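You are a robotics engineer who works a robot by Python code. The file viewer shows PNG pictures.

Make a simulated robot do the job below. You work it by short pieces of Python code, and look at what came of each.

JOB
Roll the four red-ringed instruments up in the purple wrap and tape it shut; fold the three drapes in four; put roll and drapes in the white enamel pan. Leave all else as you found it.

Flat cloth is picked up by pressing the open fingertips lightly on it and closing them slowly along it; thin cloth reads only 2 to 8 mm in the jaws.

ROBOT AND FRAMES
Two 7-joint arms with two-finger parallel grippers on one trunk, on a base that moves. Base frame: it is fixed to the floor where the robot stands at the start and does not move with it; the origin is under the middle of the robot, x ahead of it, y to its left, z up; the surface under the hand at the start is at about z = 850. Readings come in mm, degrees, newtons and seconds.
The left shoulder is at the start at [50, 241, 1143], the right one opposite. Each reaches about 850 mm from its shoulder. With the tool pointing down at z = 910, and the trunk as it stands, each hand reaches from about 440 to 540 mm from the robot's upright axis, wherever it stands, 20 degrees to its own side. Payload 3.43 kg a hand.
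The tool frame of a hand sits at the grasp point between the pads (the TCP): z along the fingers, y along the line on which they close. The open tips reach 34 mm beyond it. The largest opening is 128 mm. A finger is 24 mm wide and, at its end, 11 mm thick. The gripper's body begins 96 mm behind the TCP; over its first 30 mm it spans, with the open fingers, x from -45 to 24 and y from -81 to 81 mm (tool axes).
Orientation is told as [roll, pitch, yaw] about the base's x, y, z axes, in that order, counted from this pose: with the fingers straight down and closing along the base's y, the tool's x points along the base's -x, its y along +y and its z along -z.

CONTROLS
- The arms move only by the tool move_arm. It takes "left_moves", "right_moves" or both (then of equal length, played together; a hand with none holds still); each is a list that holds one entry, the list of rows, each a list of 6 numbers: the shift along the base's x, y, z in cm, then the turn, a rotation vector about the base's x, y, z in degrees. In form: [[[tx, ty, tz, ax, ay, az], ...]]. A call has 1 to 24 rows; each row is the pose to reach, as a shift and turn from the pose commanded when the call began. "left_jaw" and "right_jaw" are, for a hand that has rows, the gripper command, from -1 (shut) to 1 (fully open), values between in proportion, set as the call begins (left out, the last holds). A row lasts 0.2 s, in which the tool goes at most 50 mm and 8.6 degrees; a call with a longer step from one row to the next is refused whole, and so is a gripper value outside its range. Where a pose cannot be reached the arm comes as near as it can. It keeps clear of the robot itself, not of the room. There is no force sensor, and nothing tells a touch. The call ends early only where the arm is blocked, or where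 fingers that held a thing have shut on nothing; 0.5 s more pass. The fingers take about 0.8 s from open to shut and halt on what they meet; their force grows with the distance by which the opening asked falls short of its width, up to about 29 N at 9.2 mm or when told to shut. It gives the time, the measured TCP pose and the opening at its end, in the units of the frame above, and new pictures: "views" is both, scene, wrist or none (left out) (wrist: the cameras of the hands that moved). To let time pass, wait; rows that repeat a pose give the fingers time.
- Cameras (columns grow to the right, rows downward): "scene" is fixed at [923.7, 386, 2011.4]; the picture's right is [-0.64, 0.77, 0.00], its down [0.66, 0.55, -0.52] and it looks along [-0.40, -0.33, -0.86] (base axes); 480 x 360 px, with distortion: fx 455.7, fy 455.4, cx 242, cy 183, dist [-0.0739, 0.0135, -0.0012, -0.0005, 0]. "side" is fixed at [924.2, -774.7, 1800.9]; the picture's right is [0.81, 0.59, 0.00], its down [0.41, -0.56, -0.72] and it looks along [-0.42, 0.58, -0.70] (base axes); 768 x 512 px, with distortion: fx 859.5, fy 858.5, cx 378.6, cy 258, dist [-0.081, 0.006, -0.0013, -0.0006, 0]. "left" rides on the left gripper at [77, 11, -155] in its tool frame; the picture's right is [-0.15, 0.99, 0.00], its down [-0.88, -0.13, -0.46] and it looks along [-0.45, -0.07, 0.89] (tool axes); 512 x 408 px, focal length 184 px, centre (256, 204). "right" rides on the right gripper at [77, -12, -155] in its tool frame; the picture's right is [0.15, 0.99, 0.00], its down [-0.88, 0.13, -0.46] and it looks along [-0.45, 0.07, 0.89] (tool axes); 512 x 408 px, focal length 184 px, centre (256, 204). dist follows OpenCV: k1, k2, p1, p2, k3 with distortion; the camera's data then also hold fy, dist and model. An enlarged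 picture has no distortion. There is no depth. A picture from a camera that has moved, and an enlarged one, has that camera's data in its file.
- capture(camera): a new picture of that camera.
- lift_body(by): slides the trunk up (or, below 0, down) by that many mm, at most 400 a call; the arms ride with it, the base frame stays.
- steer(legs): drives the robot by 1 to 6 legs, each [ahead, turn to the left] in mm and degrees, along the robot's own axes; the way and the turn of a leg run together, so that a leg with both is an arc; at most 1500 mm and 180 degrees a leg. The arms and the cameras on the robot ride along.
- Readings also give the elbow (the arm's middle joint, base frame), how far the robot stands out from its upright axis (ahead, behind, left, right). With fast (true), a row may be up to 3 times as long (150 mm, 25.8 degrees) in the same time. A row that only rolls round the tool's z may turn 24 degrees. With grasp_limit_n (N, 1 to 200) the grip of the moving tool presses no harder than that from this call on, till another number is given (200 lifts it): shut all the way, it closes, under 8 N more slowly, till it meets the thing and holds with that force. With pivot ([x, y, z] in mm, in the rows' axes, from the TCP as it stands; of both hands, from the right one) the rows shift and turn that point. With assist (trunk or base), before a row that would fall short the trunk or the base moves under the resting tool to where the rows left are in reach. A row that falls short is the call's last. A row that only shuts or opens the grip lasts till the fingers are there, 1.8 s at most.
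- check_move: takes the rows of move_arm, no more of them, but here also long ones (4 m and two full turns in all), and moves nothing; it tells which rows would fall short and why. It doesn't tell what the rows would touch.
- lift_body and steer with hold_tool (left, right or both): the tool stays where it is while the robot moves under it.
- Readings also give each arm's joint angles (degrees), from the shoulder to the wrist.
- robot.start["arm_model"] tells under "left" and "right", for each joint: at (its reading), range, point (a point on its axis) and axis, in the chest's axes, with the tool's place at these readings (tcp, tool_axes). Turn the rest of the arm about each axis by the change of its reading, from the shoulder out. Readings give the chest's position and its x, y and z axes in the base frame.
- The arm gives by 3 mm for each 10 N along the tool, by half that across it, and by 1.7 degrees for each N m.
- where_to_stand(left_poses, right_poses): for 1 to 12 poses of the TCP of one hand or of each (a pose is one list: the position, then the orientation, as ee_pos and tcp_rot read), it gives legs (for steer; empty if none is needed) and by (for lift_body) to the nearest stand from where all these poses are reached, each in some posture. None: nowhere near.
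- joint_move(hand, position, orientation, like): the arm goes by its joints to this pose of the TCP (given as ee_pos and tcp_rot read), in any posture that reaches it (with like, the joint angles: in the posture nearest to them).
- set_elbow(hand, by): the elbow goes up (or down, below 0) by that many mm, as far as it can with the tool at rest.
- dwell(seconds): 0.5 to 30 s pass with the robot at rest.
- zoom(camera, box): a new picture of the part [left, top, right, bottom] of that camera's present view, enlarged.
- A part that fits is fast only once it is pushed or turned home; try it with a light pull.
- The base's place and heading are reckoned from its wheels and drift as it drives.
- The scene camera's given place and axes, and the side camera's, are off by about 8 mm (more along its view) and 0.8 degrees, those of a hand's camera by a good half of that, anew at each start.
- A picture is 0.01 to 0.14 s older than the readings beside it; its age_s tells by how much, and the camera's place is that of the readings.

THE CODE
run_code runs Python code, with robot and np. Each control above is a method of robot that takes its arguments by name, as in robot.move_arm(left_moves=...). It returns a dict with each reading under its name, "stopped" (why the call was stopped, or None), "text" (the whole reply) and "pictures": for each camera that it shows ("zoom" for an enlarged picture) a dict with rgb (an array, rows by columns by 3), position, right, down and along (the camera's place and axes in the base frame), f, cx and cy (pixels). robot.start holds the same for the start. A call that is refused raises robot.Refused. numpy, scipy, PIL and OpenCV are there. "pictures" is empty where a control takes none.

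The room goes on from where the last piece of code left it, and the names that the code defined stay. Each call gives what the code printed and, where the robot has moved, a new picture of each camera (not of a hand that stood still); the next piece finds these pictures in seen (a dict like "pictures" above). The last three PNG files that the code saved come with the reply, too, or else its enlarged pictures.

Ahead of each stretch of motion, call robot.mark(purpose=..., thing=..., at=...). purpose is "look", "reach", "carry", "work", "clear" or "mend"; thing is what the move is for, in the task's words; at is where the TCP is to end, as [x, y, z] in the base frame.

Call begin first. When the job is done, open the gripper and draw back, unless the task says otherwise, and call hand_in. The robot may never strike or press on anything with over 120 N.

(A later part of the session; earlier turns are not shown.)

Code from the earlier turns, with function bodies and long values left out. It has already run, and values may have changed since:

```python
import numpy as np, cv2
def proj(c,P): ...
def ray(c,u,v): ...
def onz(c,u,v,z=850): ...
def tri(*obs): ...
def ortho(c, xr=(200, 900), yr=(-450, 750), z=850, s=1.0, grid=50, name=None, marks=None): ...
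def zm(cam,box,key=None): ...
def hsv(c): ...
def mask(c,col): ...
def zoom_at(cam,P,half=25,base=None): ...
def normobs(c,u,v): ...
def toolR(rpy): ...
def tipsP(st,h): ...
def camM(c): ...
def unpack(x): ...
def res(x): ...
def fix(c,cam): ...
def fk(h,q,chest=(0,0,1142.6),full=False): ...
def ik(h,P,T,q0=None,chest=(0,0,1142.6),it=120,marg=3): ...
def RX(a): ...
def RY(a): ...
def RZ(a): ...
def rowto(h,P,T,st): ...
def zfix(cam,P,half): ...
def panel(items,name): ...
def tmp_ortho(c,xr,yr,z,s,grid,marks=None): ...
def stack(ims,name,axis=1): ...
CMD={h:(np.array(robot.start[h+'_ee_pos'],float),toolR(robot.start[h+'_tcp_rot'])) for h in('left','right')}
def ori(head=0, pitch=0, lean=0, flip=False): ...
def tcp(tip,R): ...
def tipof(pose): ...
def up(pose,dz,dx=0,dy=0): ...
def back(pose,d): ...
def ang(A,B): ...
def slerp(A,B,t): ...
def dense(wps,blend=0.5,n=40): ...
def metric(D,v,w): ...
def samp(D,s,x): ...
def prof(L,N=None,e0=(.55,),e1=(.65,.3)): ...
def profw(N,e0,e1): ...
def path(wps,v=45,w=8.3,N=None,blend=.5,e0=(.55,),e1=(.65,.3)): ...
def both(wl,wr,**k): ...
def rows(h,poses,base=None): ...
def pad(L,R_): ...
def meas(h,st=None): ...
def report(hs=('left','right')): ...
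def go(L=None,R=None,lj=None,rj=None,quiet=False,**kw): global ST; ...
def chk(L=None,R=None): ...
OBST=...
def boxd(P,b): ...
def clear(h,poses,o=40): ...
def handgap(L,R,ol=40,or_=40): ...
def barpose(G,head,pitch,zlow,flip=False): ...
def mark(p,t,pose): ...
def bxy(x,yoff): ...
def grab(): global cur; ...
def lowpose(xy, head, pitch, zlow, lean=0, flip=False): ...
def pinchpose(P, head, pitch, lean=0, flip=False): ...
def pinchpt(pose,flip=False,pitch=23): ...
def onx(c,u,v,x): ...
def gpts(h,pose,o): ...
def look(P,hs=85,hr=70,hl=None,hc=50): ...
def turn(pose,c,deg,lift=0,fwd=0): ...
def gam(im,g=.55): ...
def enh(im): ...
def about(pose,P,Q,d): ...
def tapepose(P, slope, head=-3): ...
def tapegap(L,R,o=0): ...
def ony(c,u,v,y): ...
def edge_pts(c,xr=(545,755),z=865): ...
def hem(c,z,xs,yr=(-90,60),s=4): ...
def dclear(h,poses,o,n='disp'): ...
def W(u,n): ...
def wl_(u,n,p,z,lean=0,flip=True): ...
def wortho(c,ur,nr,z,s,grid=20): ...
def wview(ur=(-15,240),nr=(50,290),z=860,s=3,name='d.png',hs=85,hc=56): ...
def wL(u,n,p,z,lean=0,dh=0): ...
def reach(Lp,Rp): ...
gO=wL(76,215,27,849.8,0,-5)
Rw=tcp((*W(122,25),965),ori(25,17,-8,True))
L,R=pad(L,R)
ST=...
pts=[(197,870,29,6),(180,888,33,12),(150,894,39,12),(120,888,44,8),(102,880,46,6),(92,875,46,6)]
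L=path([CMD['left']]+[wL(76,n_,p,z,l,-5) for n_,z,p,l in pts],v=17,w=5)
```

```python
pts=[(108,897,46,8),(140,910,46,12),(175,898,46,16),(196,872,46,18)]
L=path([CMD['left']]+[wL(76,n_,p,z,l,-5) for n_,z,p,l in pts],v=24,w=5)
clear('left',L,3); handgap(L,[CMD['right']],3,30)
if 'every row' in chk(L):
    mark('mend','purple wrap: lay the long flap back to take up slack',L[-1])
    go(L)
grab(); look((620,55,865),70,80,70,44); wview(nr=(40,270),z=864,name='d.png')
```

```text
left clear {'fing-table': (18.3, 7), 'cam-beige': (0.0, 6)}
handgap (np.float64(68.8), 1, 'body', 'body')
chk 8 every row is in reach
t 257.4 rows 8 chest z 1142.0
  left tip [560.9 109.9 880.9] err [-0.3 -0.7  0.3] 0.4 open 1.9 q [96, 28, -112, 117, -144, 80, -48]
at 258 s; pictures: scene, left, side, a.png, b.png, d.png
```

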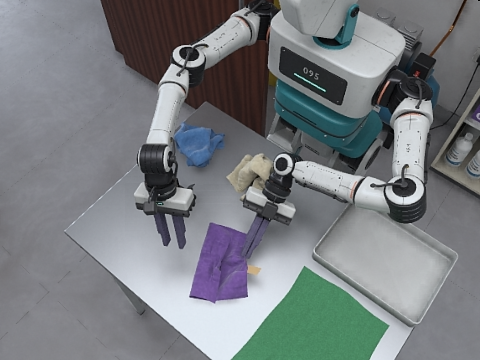

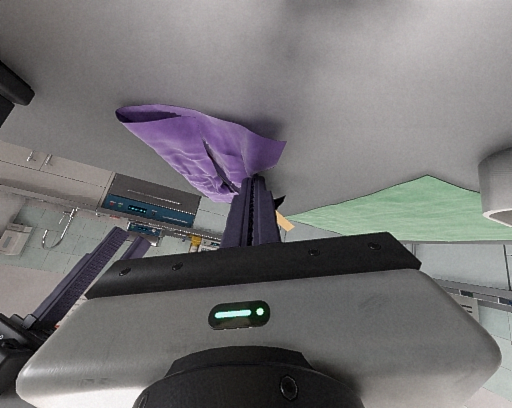

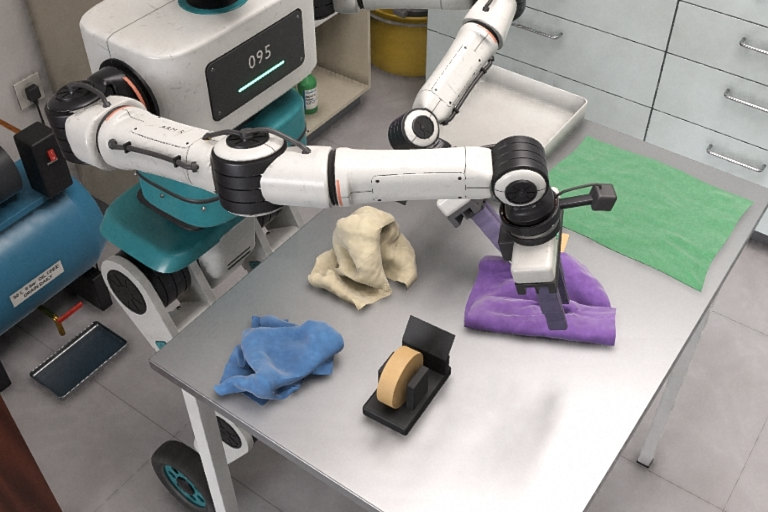

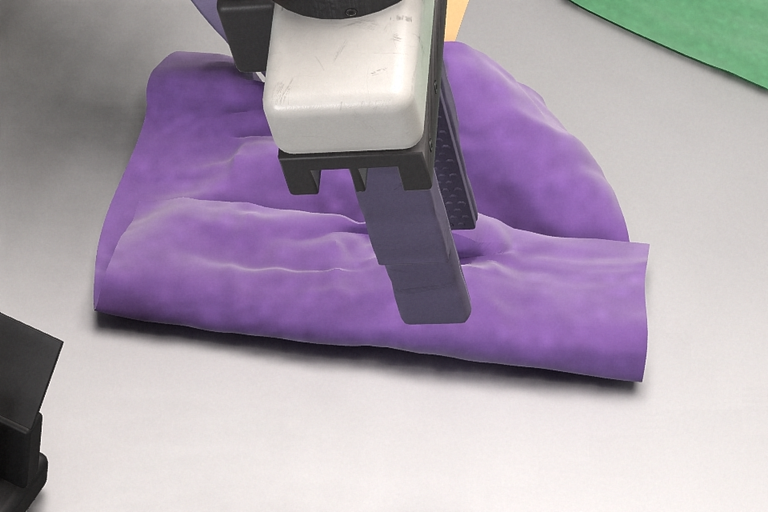

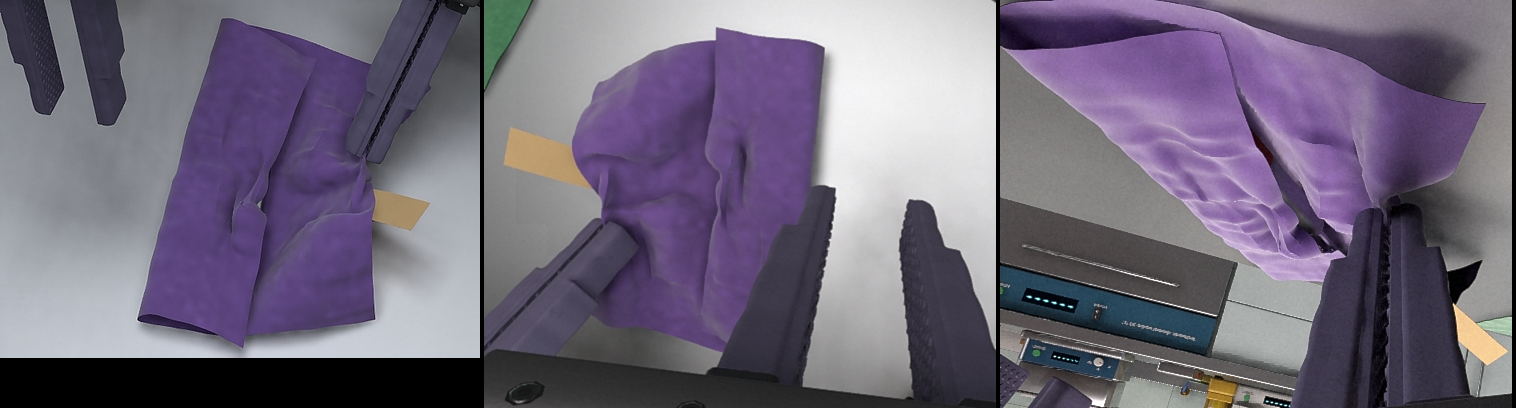

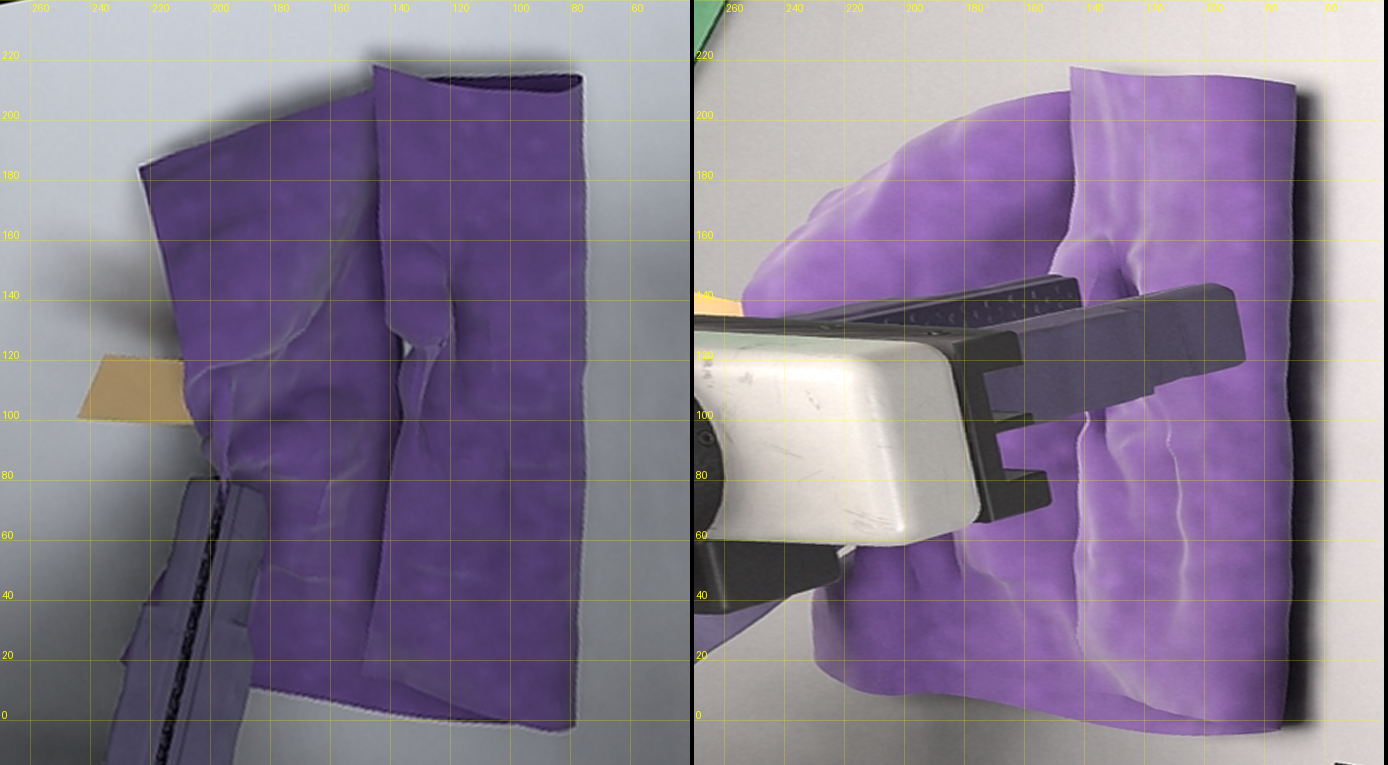

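```python
P2=15
wr=[CMD['right'],wl_(106,100,P2,905),wl_(104,118,P2,872),wl_(104,135,P2,868.5),wl_(104,152,P2,868),wl_(104,156,P2,860),wl_(104,155,P2,855)]
R1=path(wr[:3],v=34,w=6,e1=(.6,))+path(wr[2:],v=9,e0=(),e1=(.5,))
R2=path([wr[-1],wl_(104,131,P2,855)],v=7)
handgap([CMD['left']],R1+R2,3,1); print(len(R1),len(R2))
if 'every row' in chk(None,R1+R2):
    mark('mend','red-ringed instruments: push them snug into the fold',R2[-1])
    go(None,R1,rj=0)
    if ST['right_ee_pos'][2]-CMD['right'][0][2]<2: go(None,R2)
    grab(); look((620,55,865),70,80,70,44); wview(nr=(40,270),z=864,name='d.png')
```

```text
handgap (np.float64(13.6), 9, 'fing', 'fing')
11 5
chk 16 every row is in reach
t 260.1 rows 11 chest z 1142.0
  right tip [607.7  87.8 858.6] err [ 0.7 -0.5  0.5] 0.2 open 0.7 q [94, -10, -106, 45, -83, 68, 28]
t 261.4 rows 5 chest z 1142.0
  right tip [618.1  66.5 858.7] err [ 0.2 -0.4  0.6] 0.1 open 0.4 q [94, -7, -105, 46, -83, 68, 26]
at 262 s; pictures: scene, right, side, a.png, b.png, d.png
```

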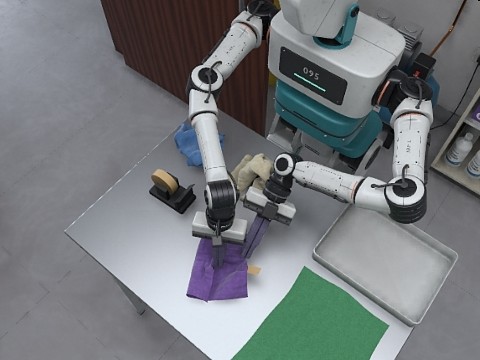

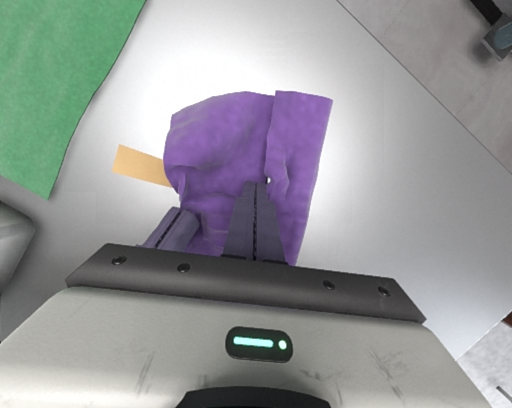

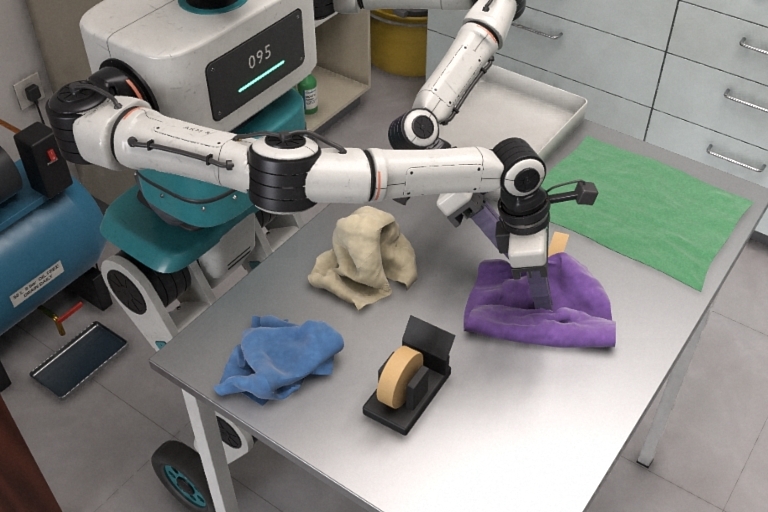

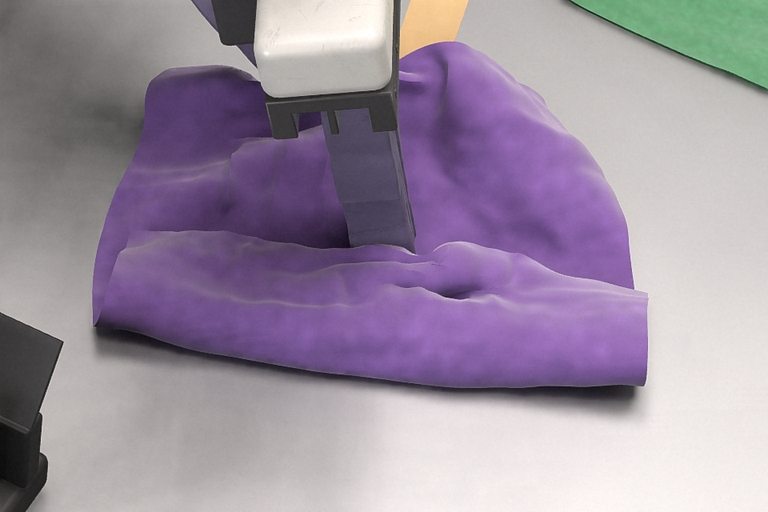

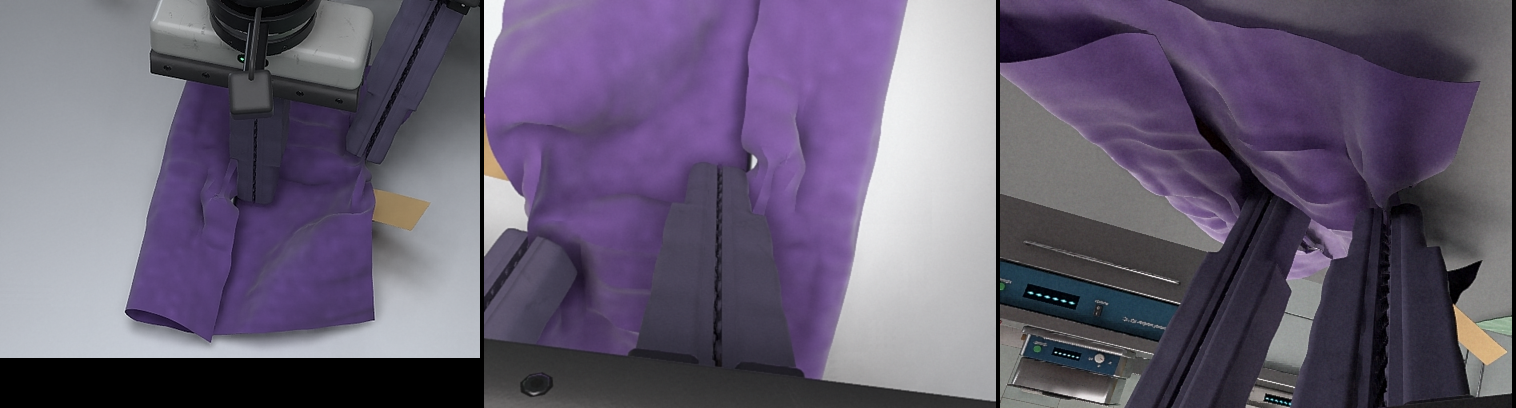

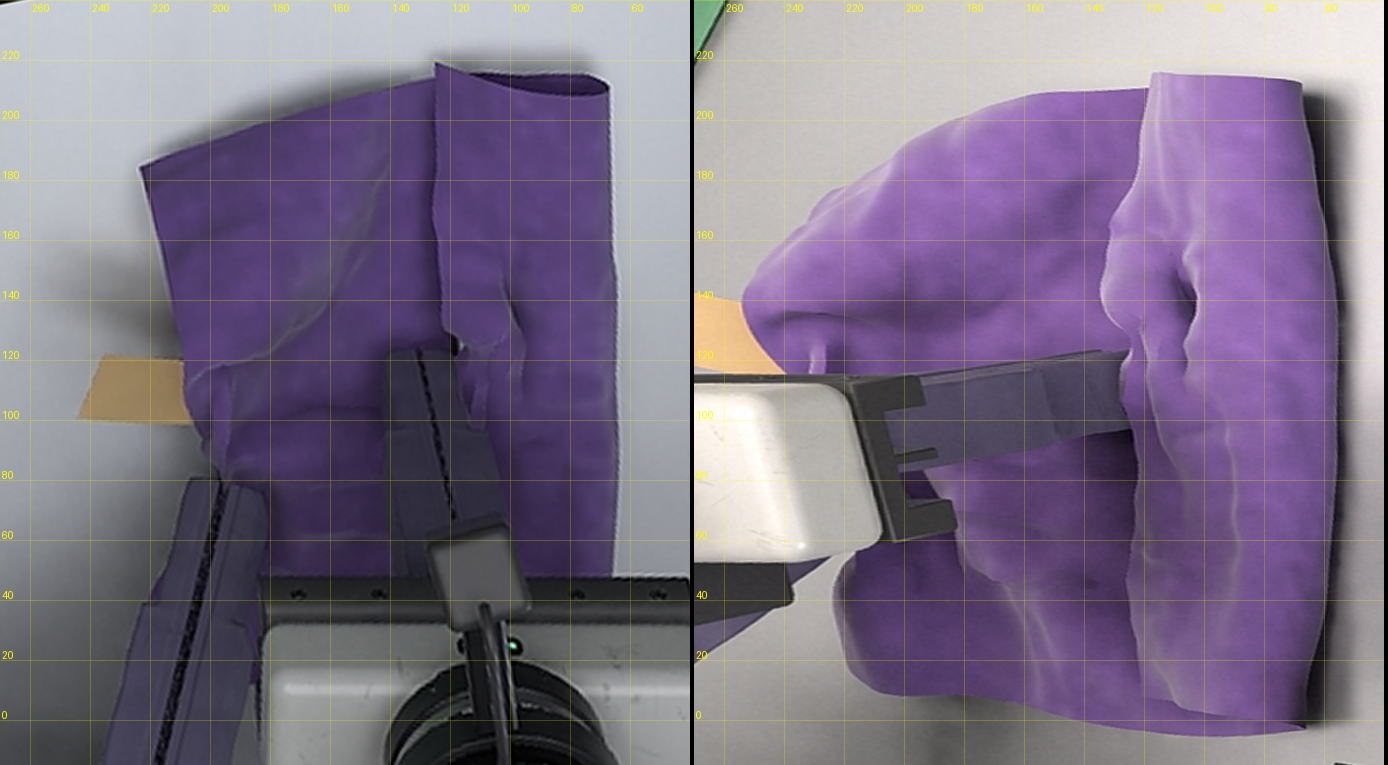

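```python
Rw=tcp((*W(112,-5),1000),ori(22,17,-14,True))
R=path([CMD['right'],wl_(104,134,P2,872),wl_(106,120,P2,915),tcp((*W(110,55),975),ori(25,16,-7,True)),Rw],v=36,w=7)
pts=[(180,899,42,16,-5),(155,919,38,14,-5),(122,928,34,10,-5),(92,916,30,6,-6),(71,896,28,4,-7),(61,882,27,4,-8)]
L=[CMD['left']]*5+path([CMD['left']]+[wL(76,n_,p,z,l,dh) for n_,z,p,l,dh in pts],v=22,w=5)
pts=[(51,877),(43,873),(36,869),(32,863),(31,857)]
L2=[wL(76,n_,27,z,4,-8) for n_,z in pts]
L,R=pad(L,R); print(len(L)); handgap(L+L2,R+[Rw]*5,28,2); clear('left',L+L2,28)
if 'every row' in chk(L+L2,R+[Rw]*5):
    mark('work','purple wrap: roll the long flap over the instruments',L[-1])
    go(L,R)
    grab(); look((630,25,870),70,80,70,44); wview(nr=(0,180),z=868,name='d.png')
```

```text
15
handgap (np.float64(25.9), 0, 'fing', 'fing')
left clear {'fing-table': (5.0, 19), 'body-disp': (22.0, 19), 'cam-beige': (0.0, 0)}
chk 20 every row is in reach
t 265.0 rows 15 chest z 1142.0
  left tip [624.9  -9.6 887.8] err [ 0.5 -0.   0.4] 0.2 open 1.9 q [96, 1, -102, 67, -107, 76, -90]
  right tip [ 678.   -55.2 1000.3] err [-0.2 -0.2  0.4] 0.3 open 0.7 q [102, 7, -93, 33, -71, 80, 7]
at 266 s; pictures: scene, right, left, side, a.png, b.png, d.png
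```

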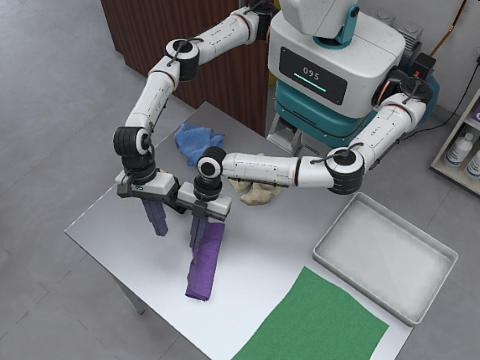

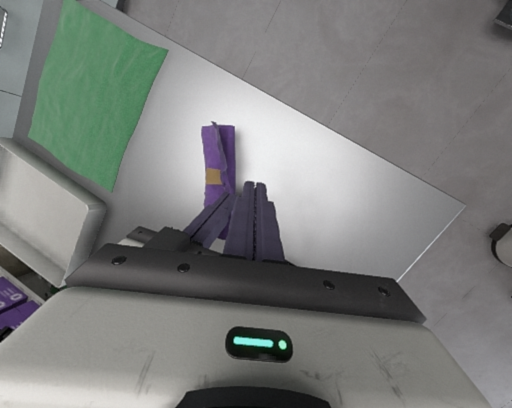

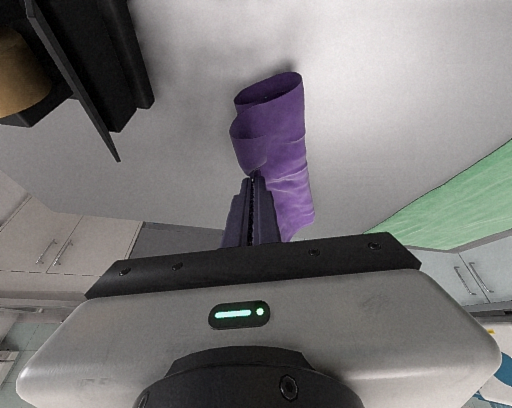

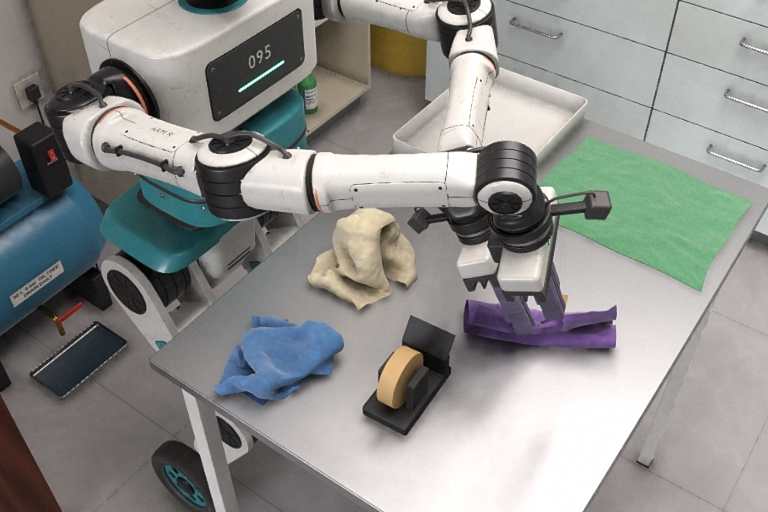

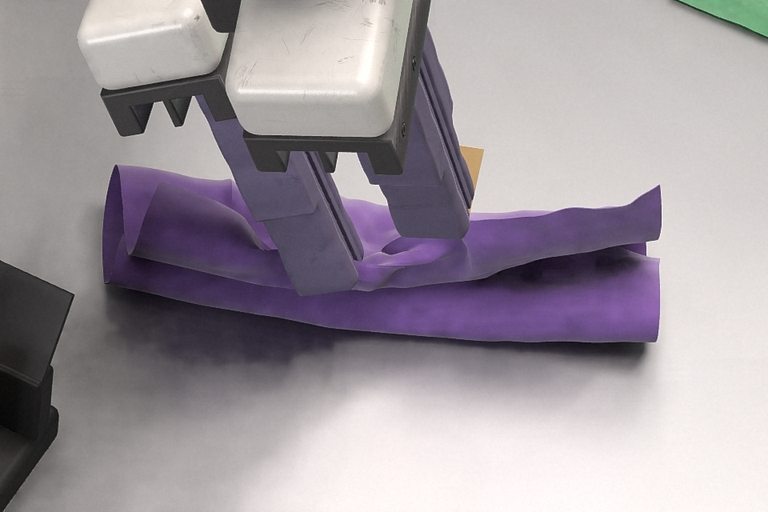

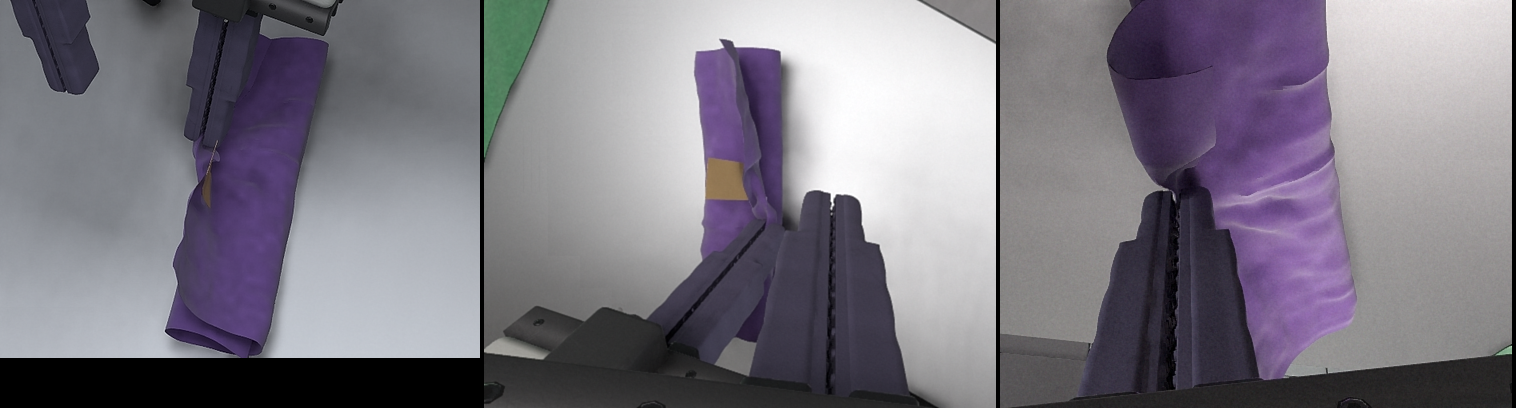

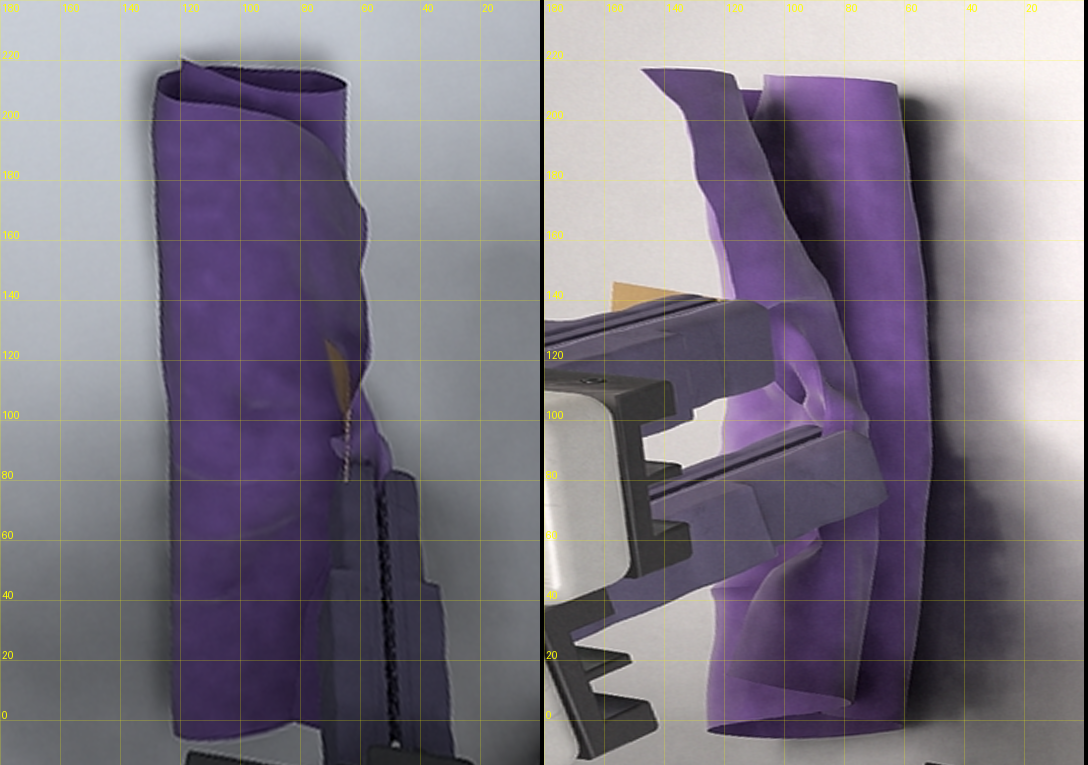

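```python
mark('work','purple wrap: smooth the long flap down',L2[-1])
go(L2,lj=28)
grab(); look((640,10,865),70,80,70,44); wview(nr=(-30,150),z=860,name='d.png')
```

```text
t 266.9 rows 5 chest z 1142.0
  left tip [638.5 -36.4 862.8] err [ 0.5 -0.1  0.4] 0.2 open 27.8 q [92, -6, -103, 56, -108, 73, -93]
at 267 s; pictures: scene, left, side, a.png, b.png, d.png
```

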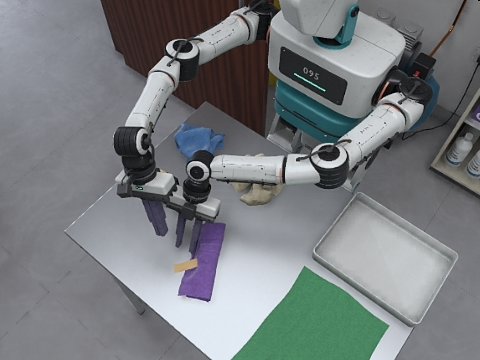

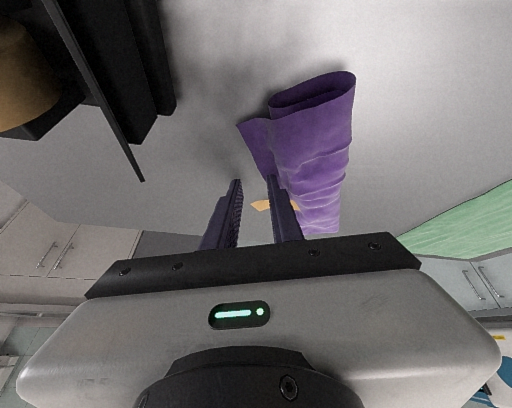

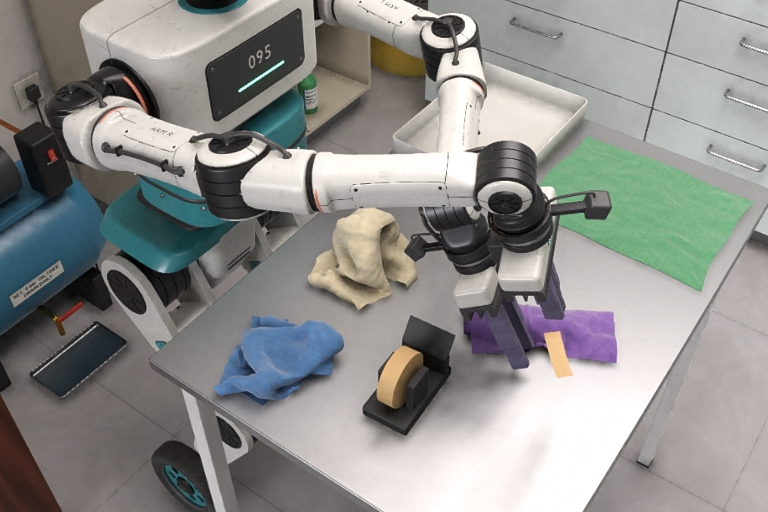

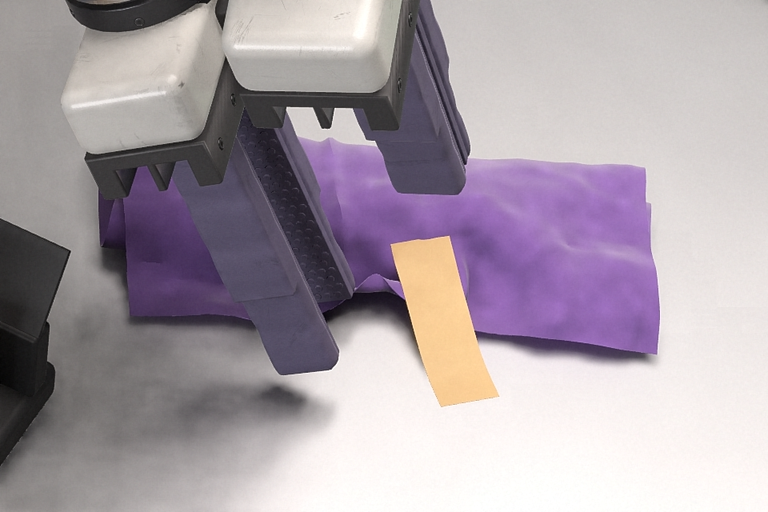

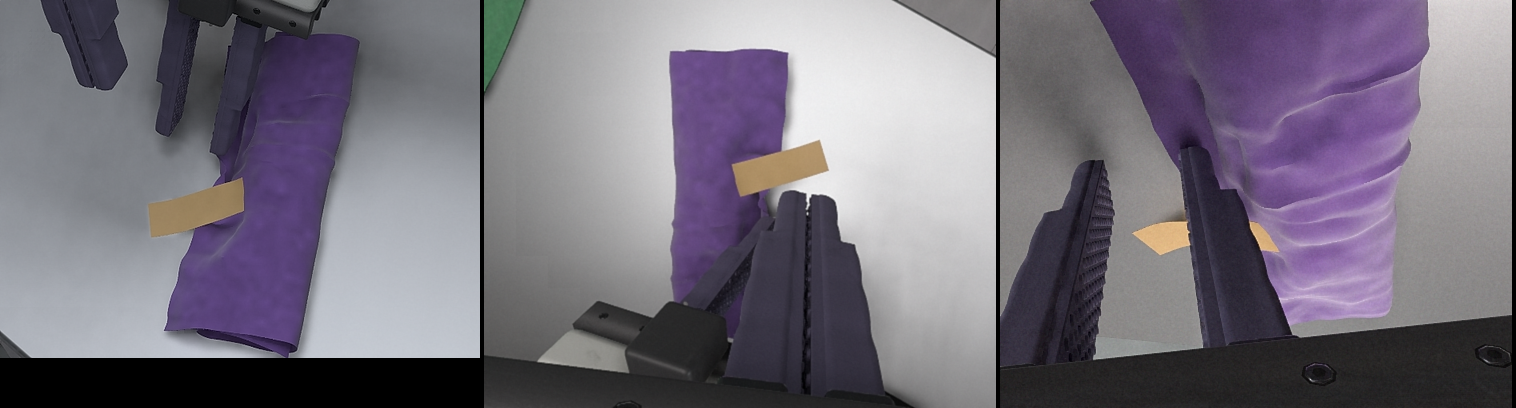

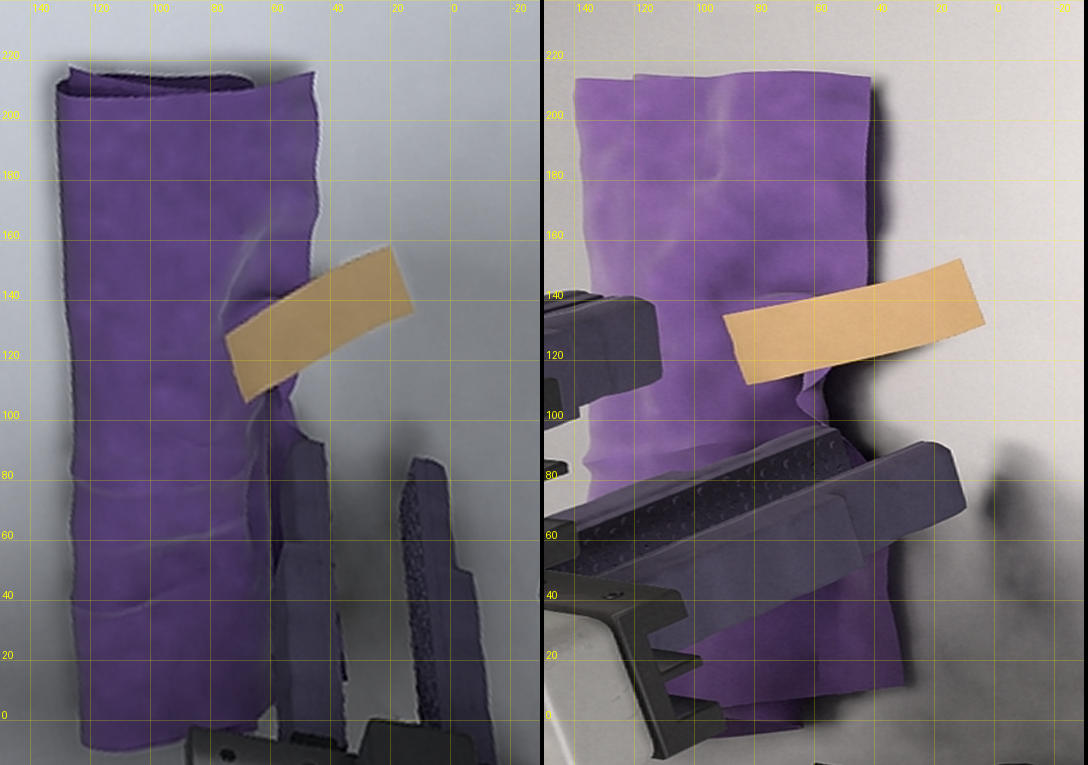

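```python
for PG in (14,16,18,20,22):
    ps=[wl_(112,94,PG,900),wl_(112,94,PG,852.8),wl_(116,59,PG,893),wl_(128,-22,PG,862),wl_(128,-24,PG,851)]
    t_=robot.check_move(left_moves=[rows('left',[up(CMD['left'],80),tcp((560,250,980),ori(0,15,0))]+[tcp((560,250,980),ori(0,15,0))]*5)],right_moves=[rows('right',[CMD['right']]*2+ps)])['text']; print(PG,t_[:140])
print(W(-8,-24+np.array([-35,0,35])[:,None]*1.0).shape, [W(8,n_).round() for n_ in (-59,-24,0,11)])
```

```text
14 right hand would fall short: row 6, 7 (row 6: joint 4 at its end (1 is at the shoulder); short by 23.0 mm and 0.0 degrees; no clear posture 
16 every row is in reach
18 every row is in reach
20 every row is in reach
22 every row is in reach
(3, 2) [array([ 610., -150.]), array([ 594., -119.]), array([583., -98.]), array([578., -88.])]
at 267 s; pictures: scene, side
```

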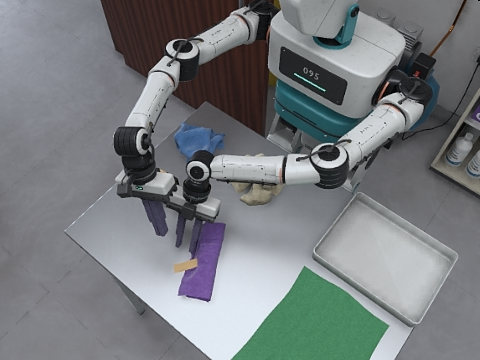

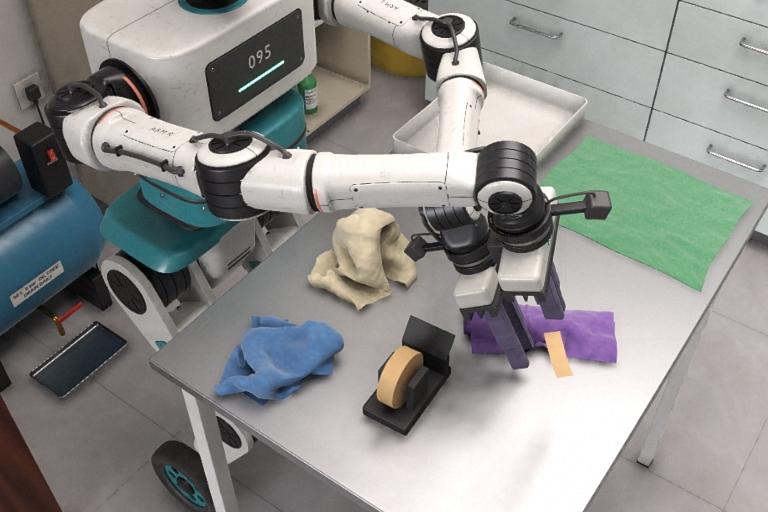

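```python
PG=17
Lk=tcp((545,225,975),ori(5,20,5))
L0=CMD['left']
L=path([L0,up(L0,45,-4,-2),tcp((590,60,950),ori(15,26,6)),Lk],v=38,w=7)
Rg0=wl_(112,94,PG,900)
R=[CMD['right']]*6+path([CMD['right'],wl_(114,70,PG,945,-3),Rg0],v=34)
L,R=pad(L,R); print(len(L)); handgap(L,R,28,82); clear('left',L,28)
if 'every row' in chk(L,R):
    mark('reach','roll: grip it across at the tape',wl_(112,94,PG,852.8))
    go(L,R,rj=82)
    grab(); look((640,10,865),70,80,None,44); wview(nr=(-30,150),z=860,name='d.png')
```

```text
12
handgap (np.float64(24.8), 1, 'body', 'body')
left clear {'fing-table': (24.1, 0)}
chk 12 every row is in reach
t 269.7 rows 12 chest z 1141.7
  left tip [545.1 225.4 975.3] err [0.  0.3 0.3] 0.2 open 27.8 q [106, 50, -96, 103, -93, 80, -120]
  right tip [642.   37.7 903.6] err [0.2 0.2 0.1] 0.3 open 81.8 q [98, -2, -102, 47, -82, 70, 23]
at 270 s; pictures: scene, right, left, side, a.png, b.png, d.png
```

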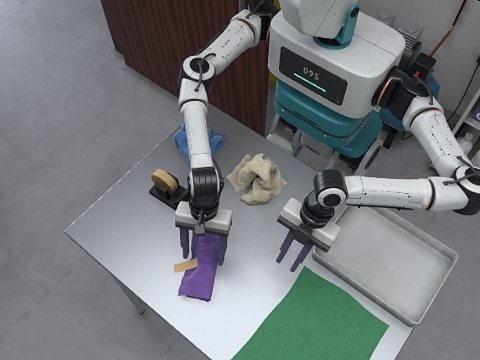

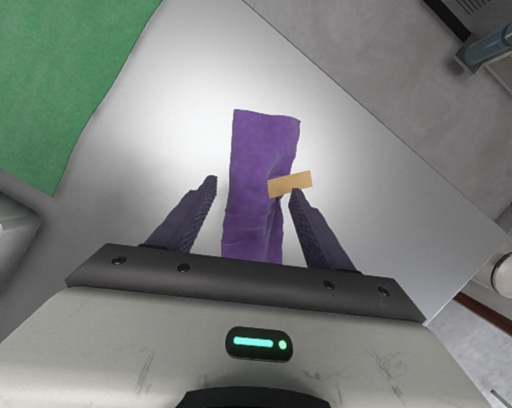

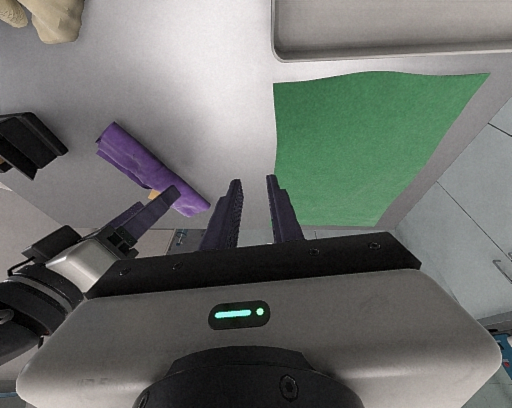

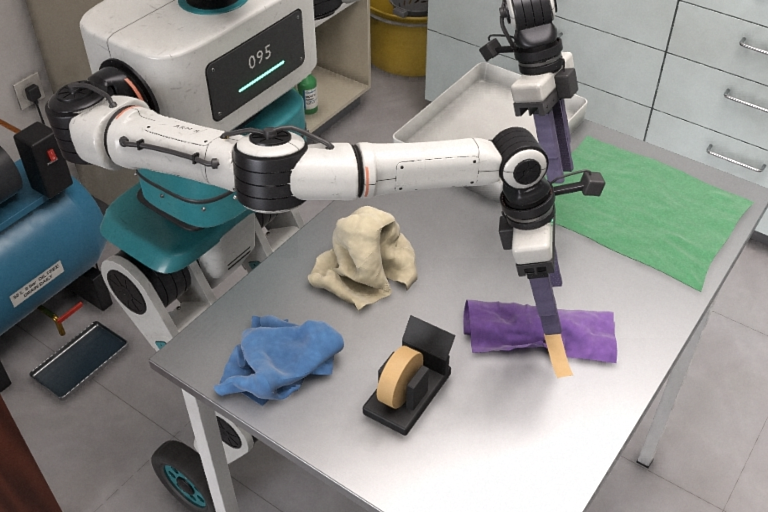

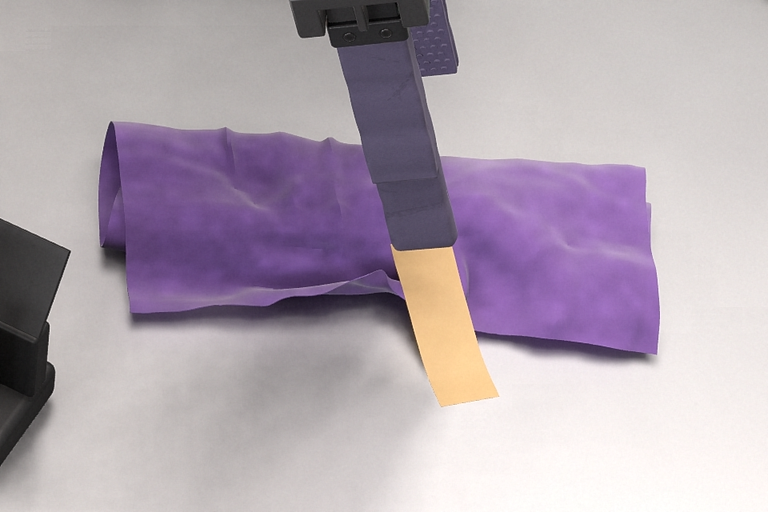

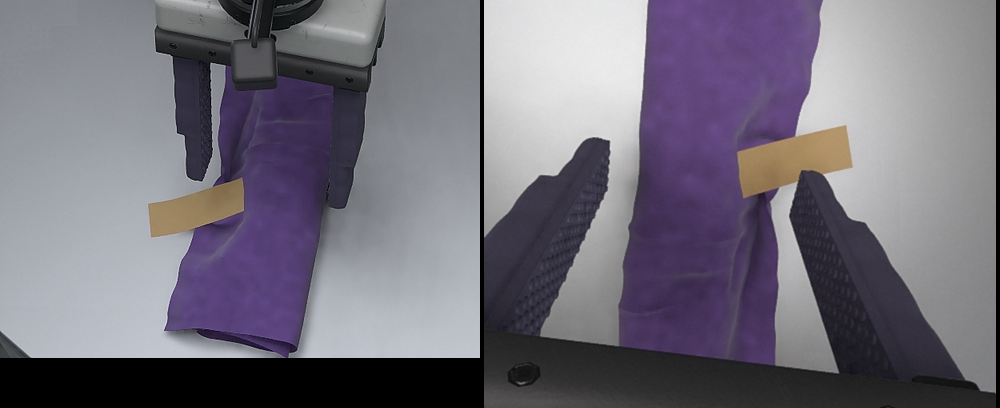

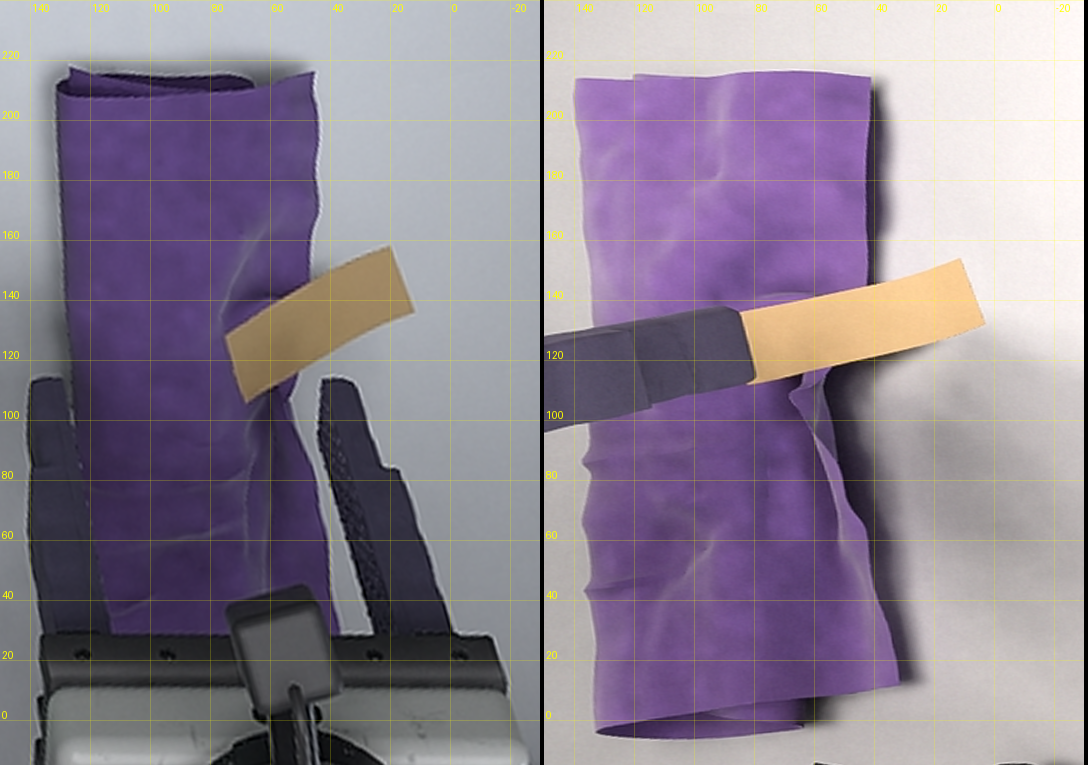

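```python
Rg=wl_(115,94.5,PG,852.8)
R=path([CMD['right'],wl_(114,94.5,PG,880),Rg],v=17)
go(None,R)
mark('work','roll: squeeze it tight at the tape',Rg)
go(rj=0,grasp_limit_n=27)
if ST['right_opening']>58: ST=robot.dwell(seconds=0.5); report(['right'])
grab(); look((645,25,865),62,80,70,42); wview(nr=(-30,150),z=856,name='d.png')
```

```text
t 271.0 rows 5 chest z 1141.7
  right tip [644.1  38.9 856.2] err [-0.1 -0.4 -0.1] 0.3 open 81.8 q [93, -4, -104, 45, -84, 66, 23]
t 272.5 rows 1 chest z 1141.7
  right tip [644.7  38.5 856.7] err [ 0.6 -0.9  0.4] 0.1 open 24.4 q [93, -4, -104, 45, -84, 66, 22]
at 273 s; pictures: scene, right, side, a.png, b.png, d.png
```

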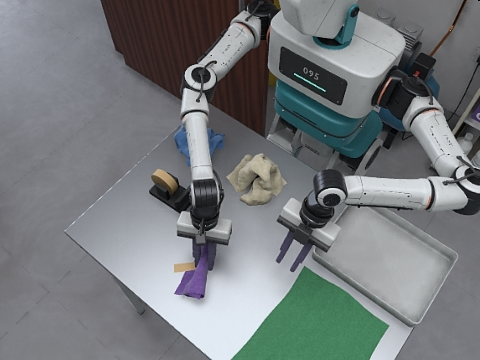

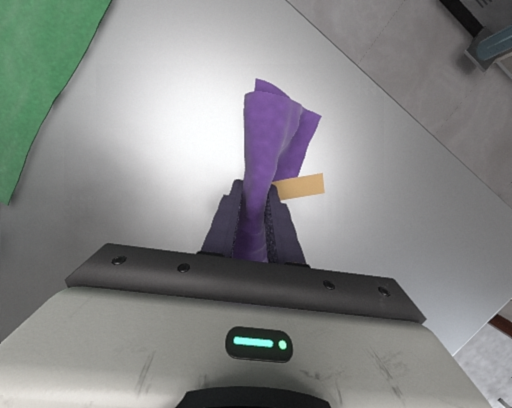

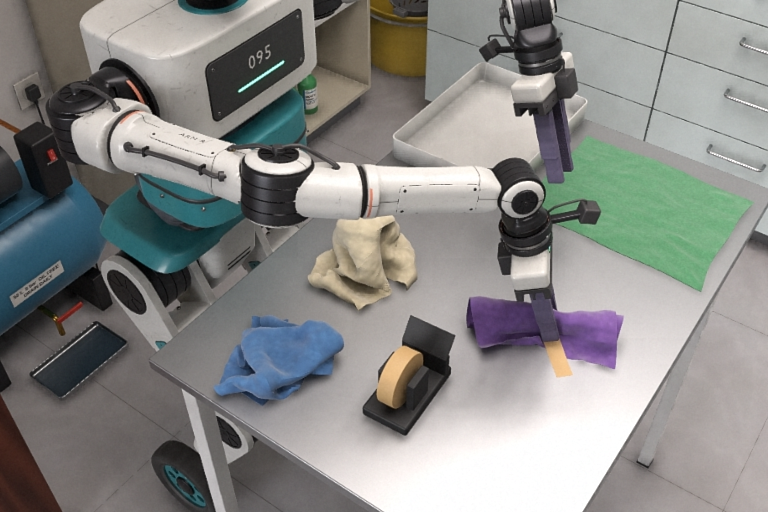

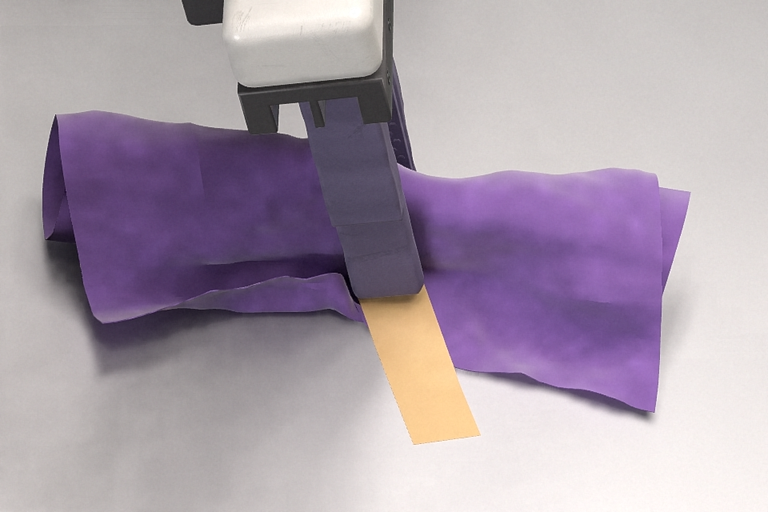

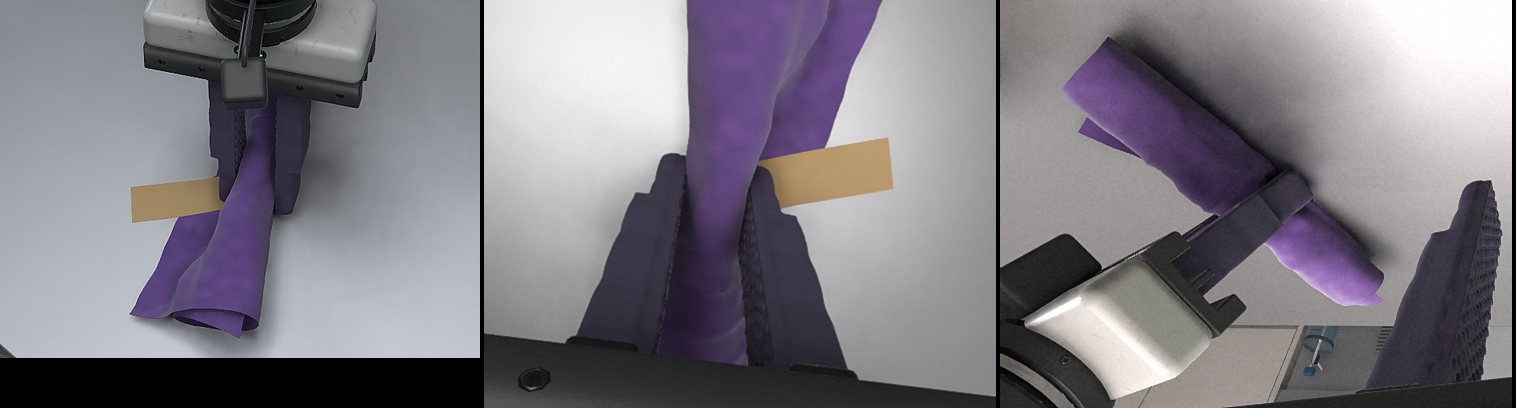

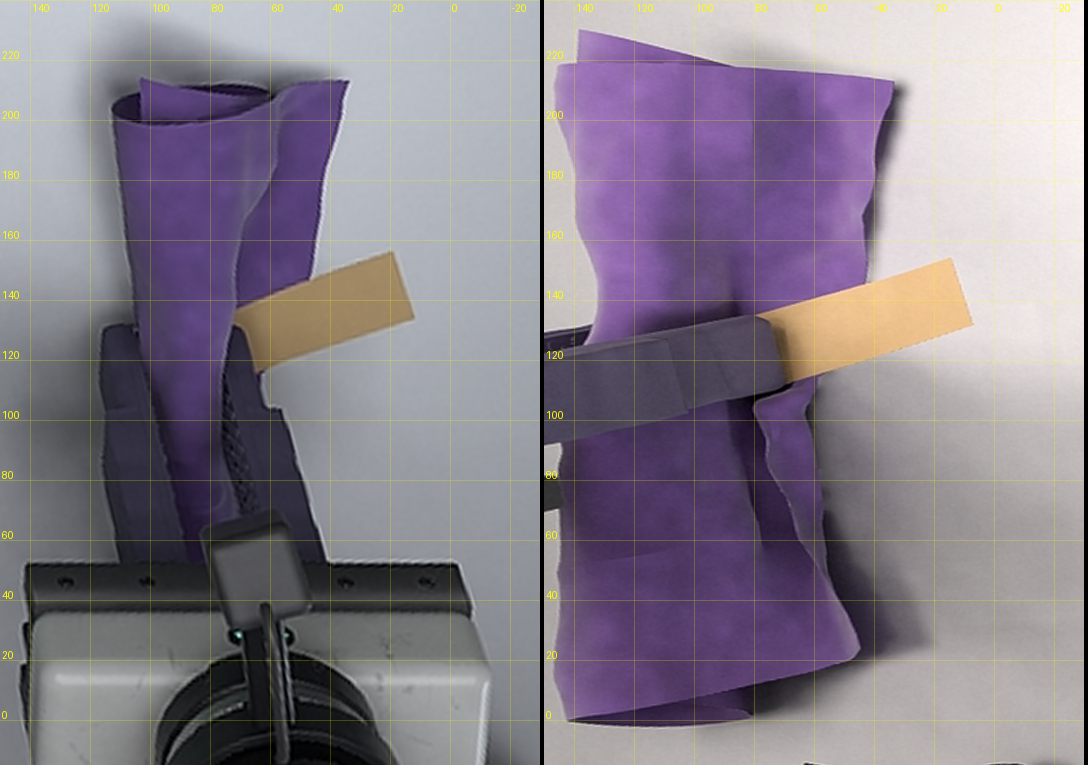

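```python
Dv=np.array([.29,-.956]); Fv=np.array([-.29,-.956])
def dragpose(du,dn,h): return wl_(115+du,94.5+dn,PG,852.8+h)
ph1=[]
for th,r in [(25,36),(50,37),(75,38),(98,40)]:
    d_=38*Dv-r*np.cos(np.radians(th))*Dv; ph1.append(dragpose(d_[0]*.8,d_[1],r*np.sin(np.radians(th))))
ph2=[]
for s_,h_ in [(44,30),(50,21),(58,15),(66,12),(73,12),(77,12)]:
    d_=s_*Dv+np.sqrt(s_*s_-h_*h_)*Fv; ph2.append(dragpose(d_[0]+8*min(1,(s_-38)/20),d_[1],h_))
R1=path([Rg]+ph1,v=10); R2=path([ph1[-1]]+ph2,v=11)
print([tipof(p).round().tolist() for p in ph1+ph2],len(R1),len(R2))
if 'every row' in chk(None,R1+R2+[up(ph2[-1],-14)]):
    mark('work','roll: draw the flap and tape round under it',ph2[-1])
    go(None,R1)
    grab(); look((660,0,885),66,80,70,44)
```

```text
[[648.0, 35.0, 872.0], [653.0, 29.0, 885.0], [662.0, 18.0, 893.0], [672.0, 7.0, 896.0], [682.0, -23.0, 886.0], [691.0, -39.0, 877.0], [701.0, -54.0, 871.0], [708.0, -68.0, 868.0], [714.0, -80.0, 868.0], [718.0, -87.0, 868.0]] 8 12
chk 21 every row is in reach
t 274.9 rows 8 chest z 1143.4
  right tip [672.    6.2 896.3] err [ 0.1 -0.7  0.4] 0.1 open 24.1 q [96, -3, -103, 37, -80, 70, 13]
at 277 s; pictures: scene, right, side, a.png, b.png
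```

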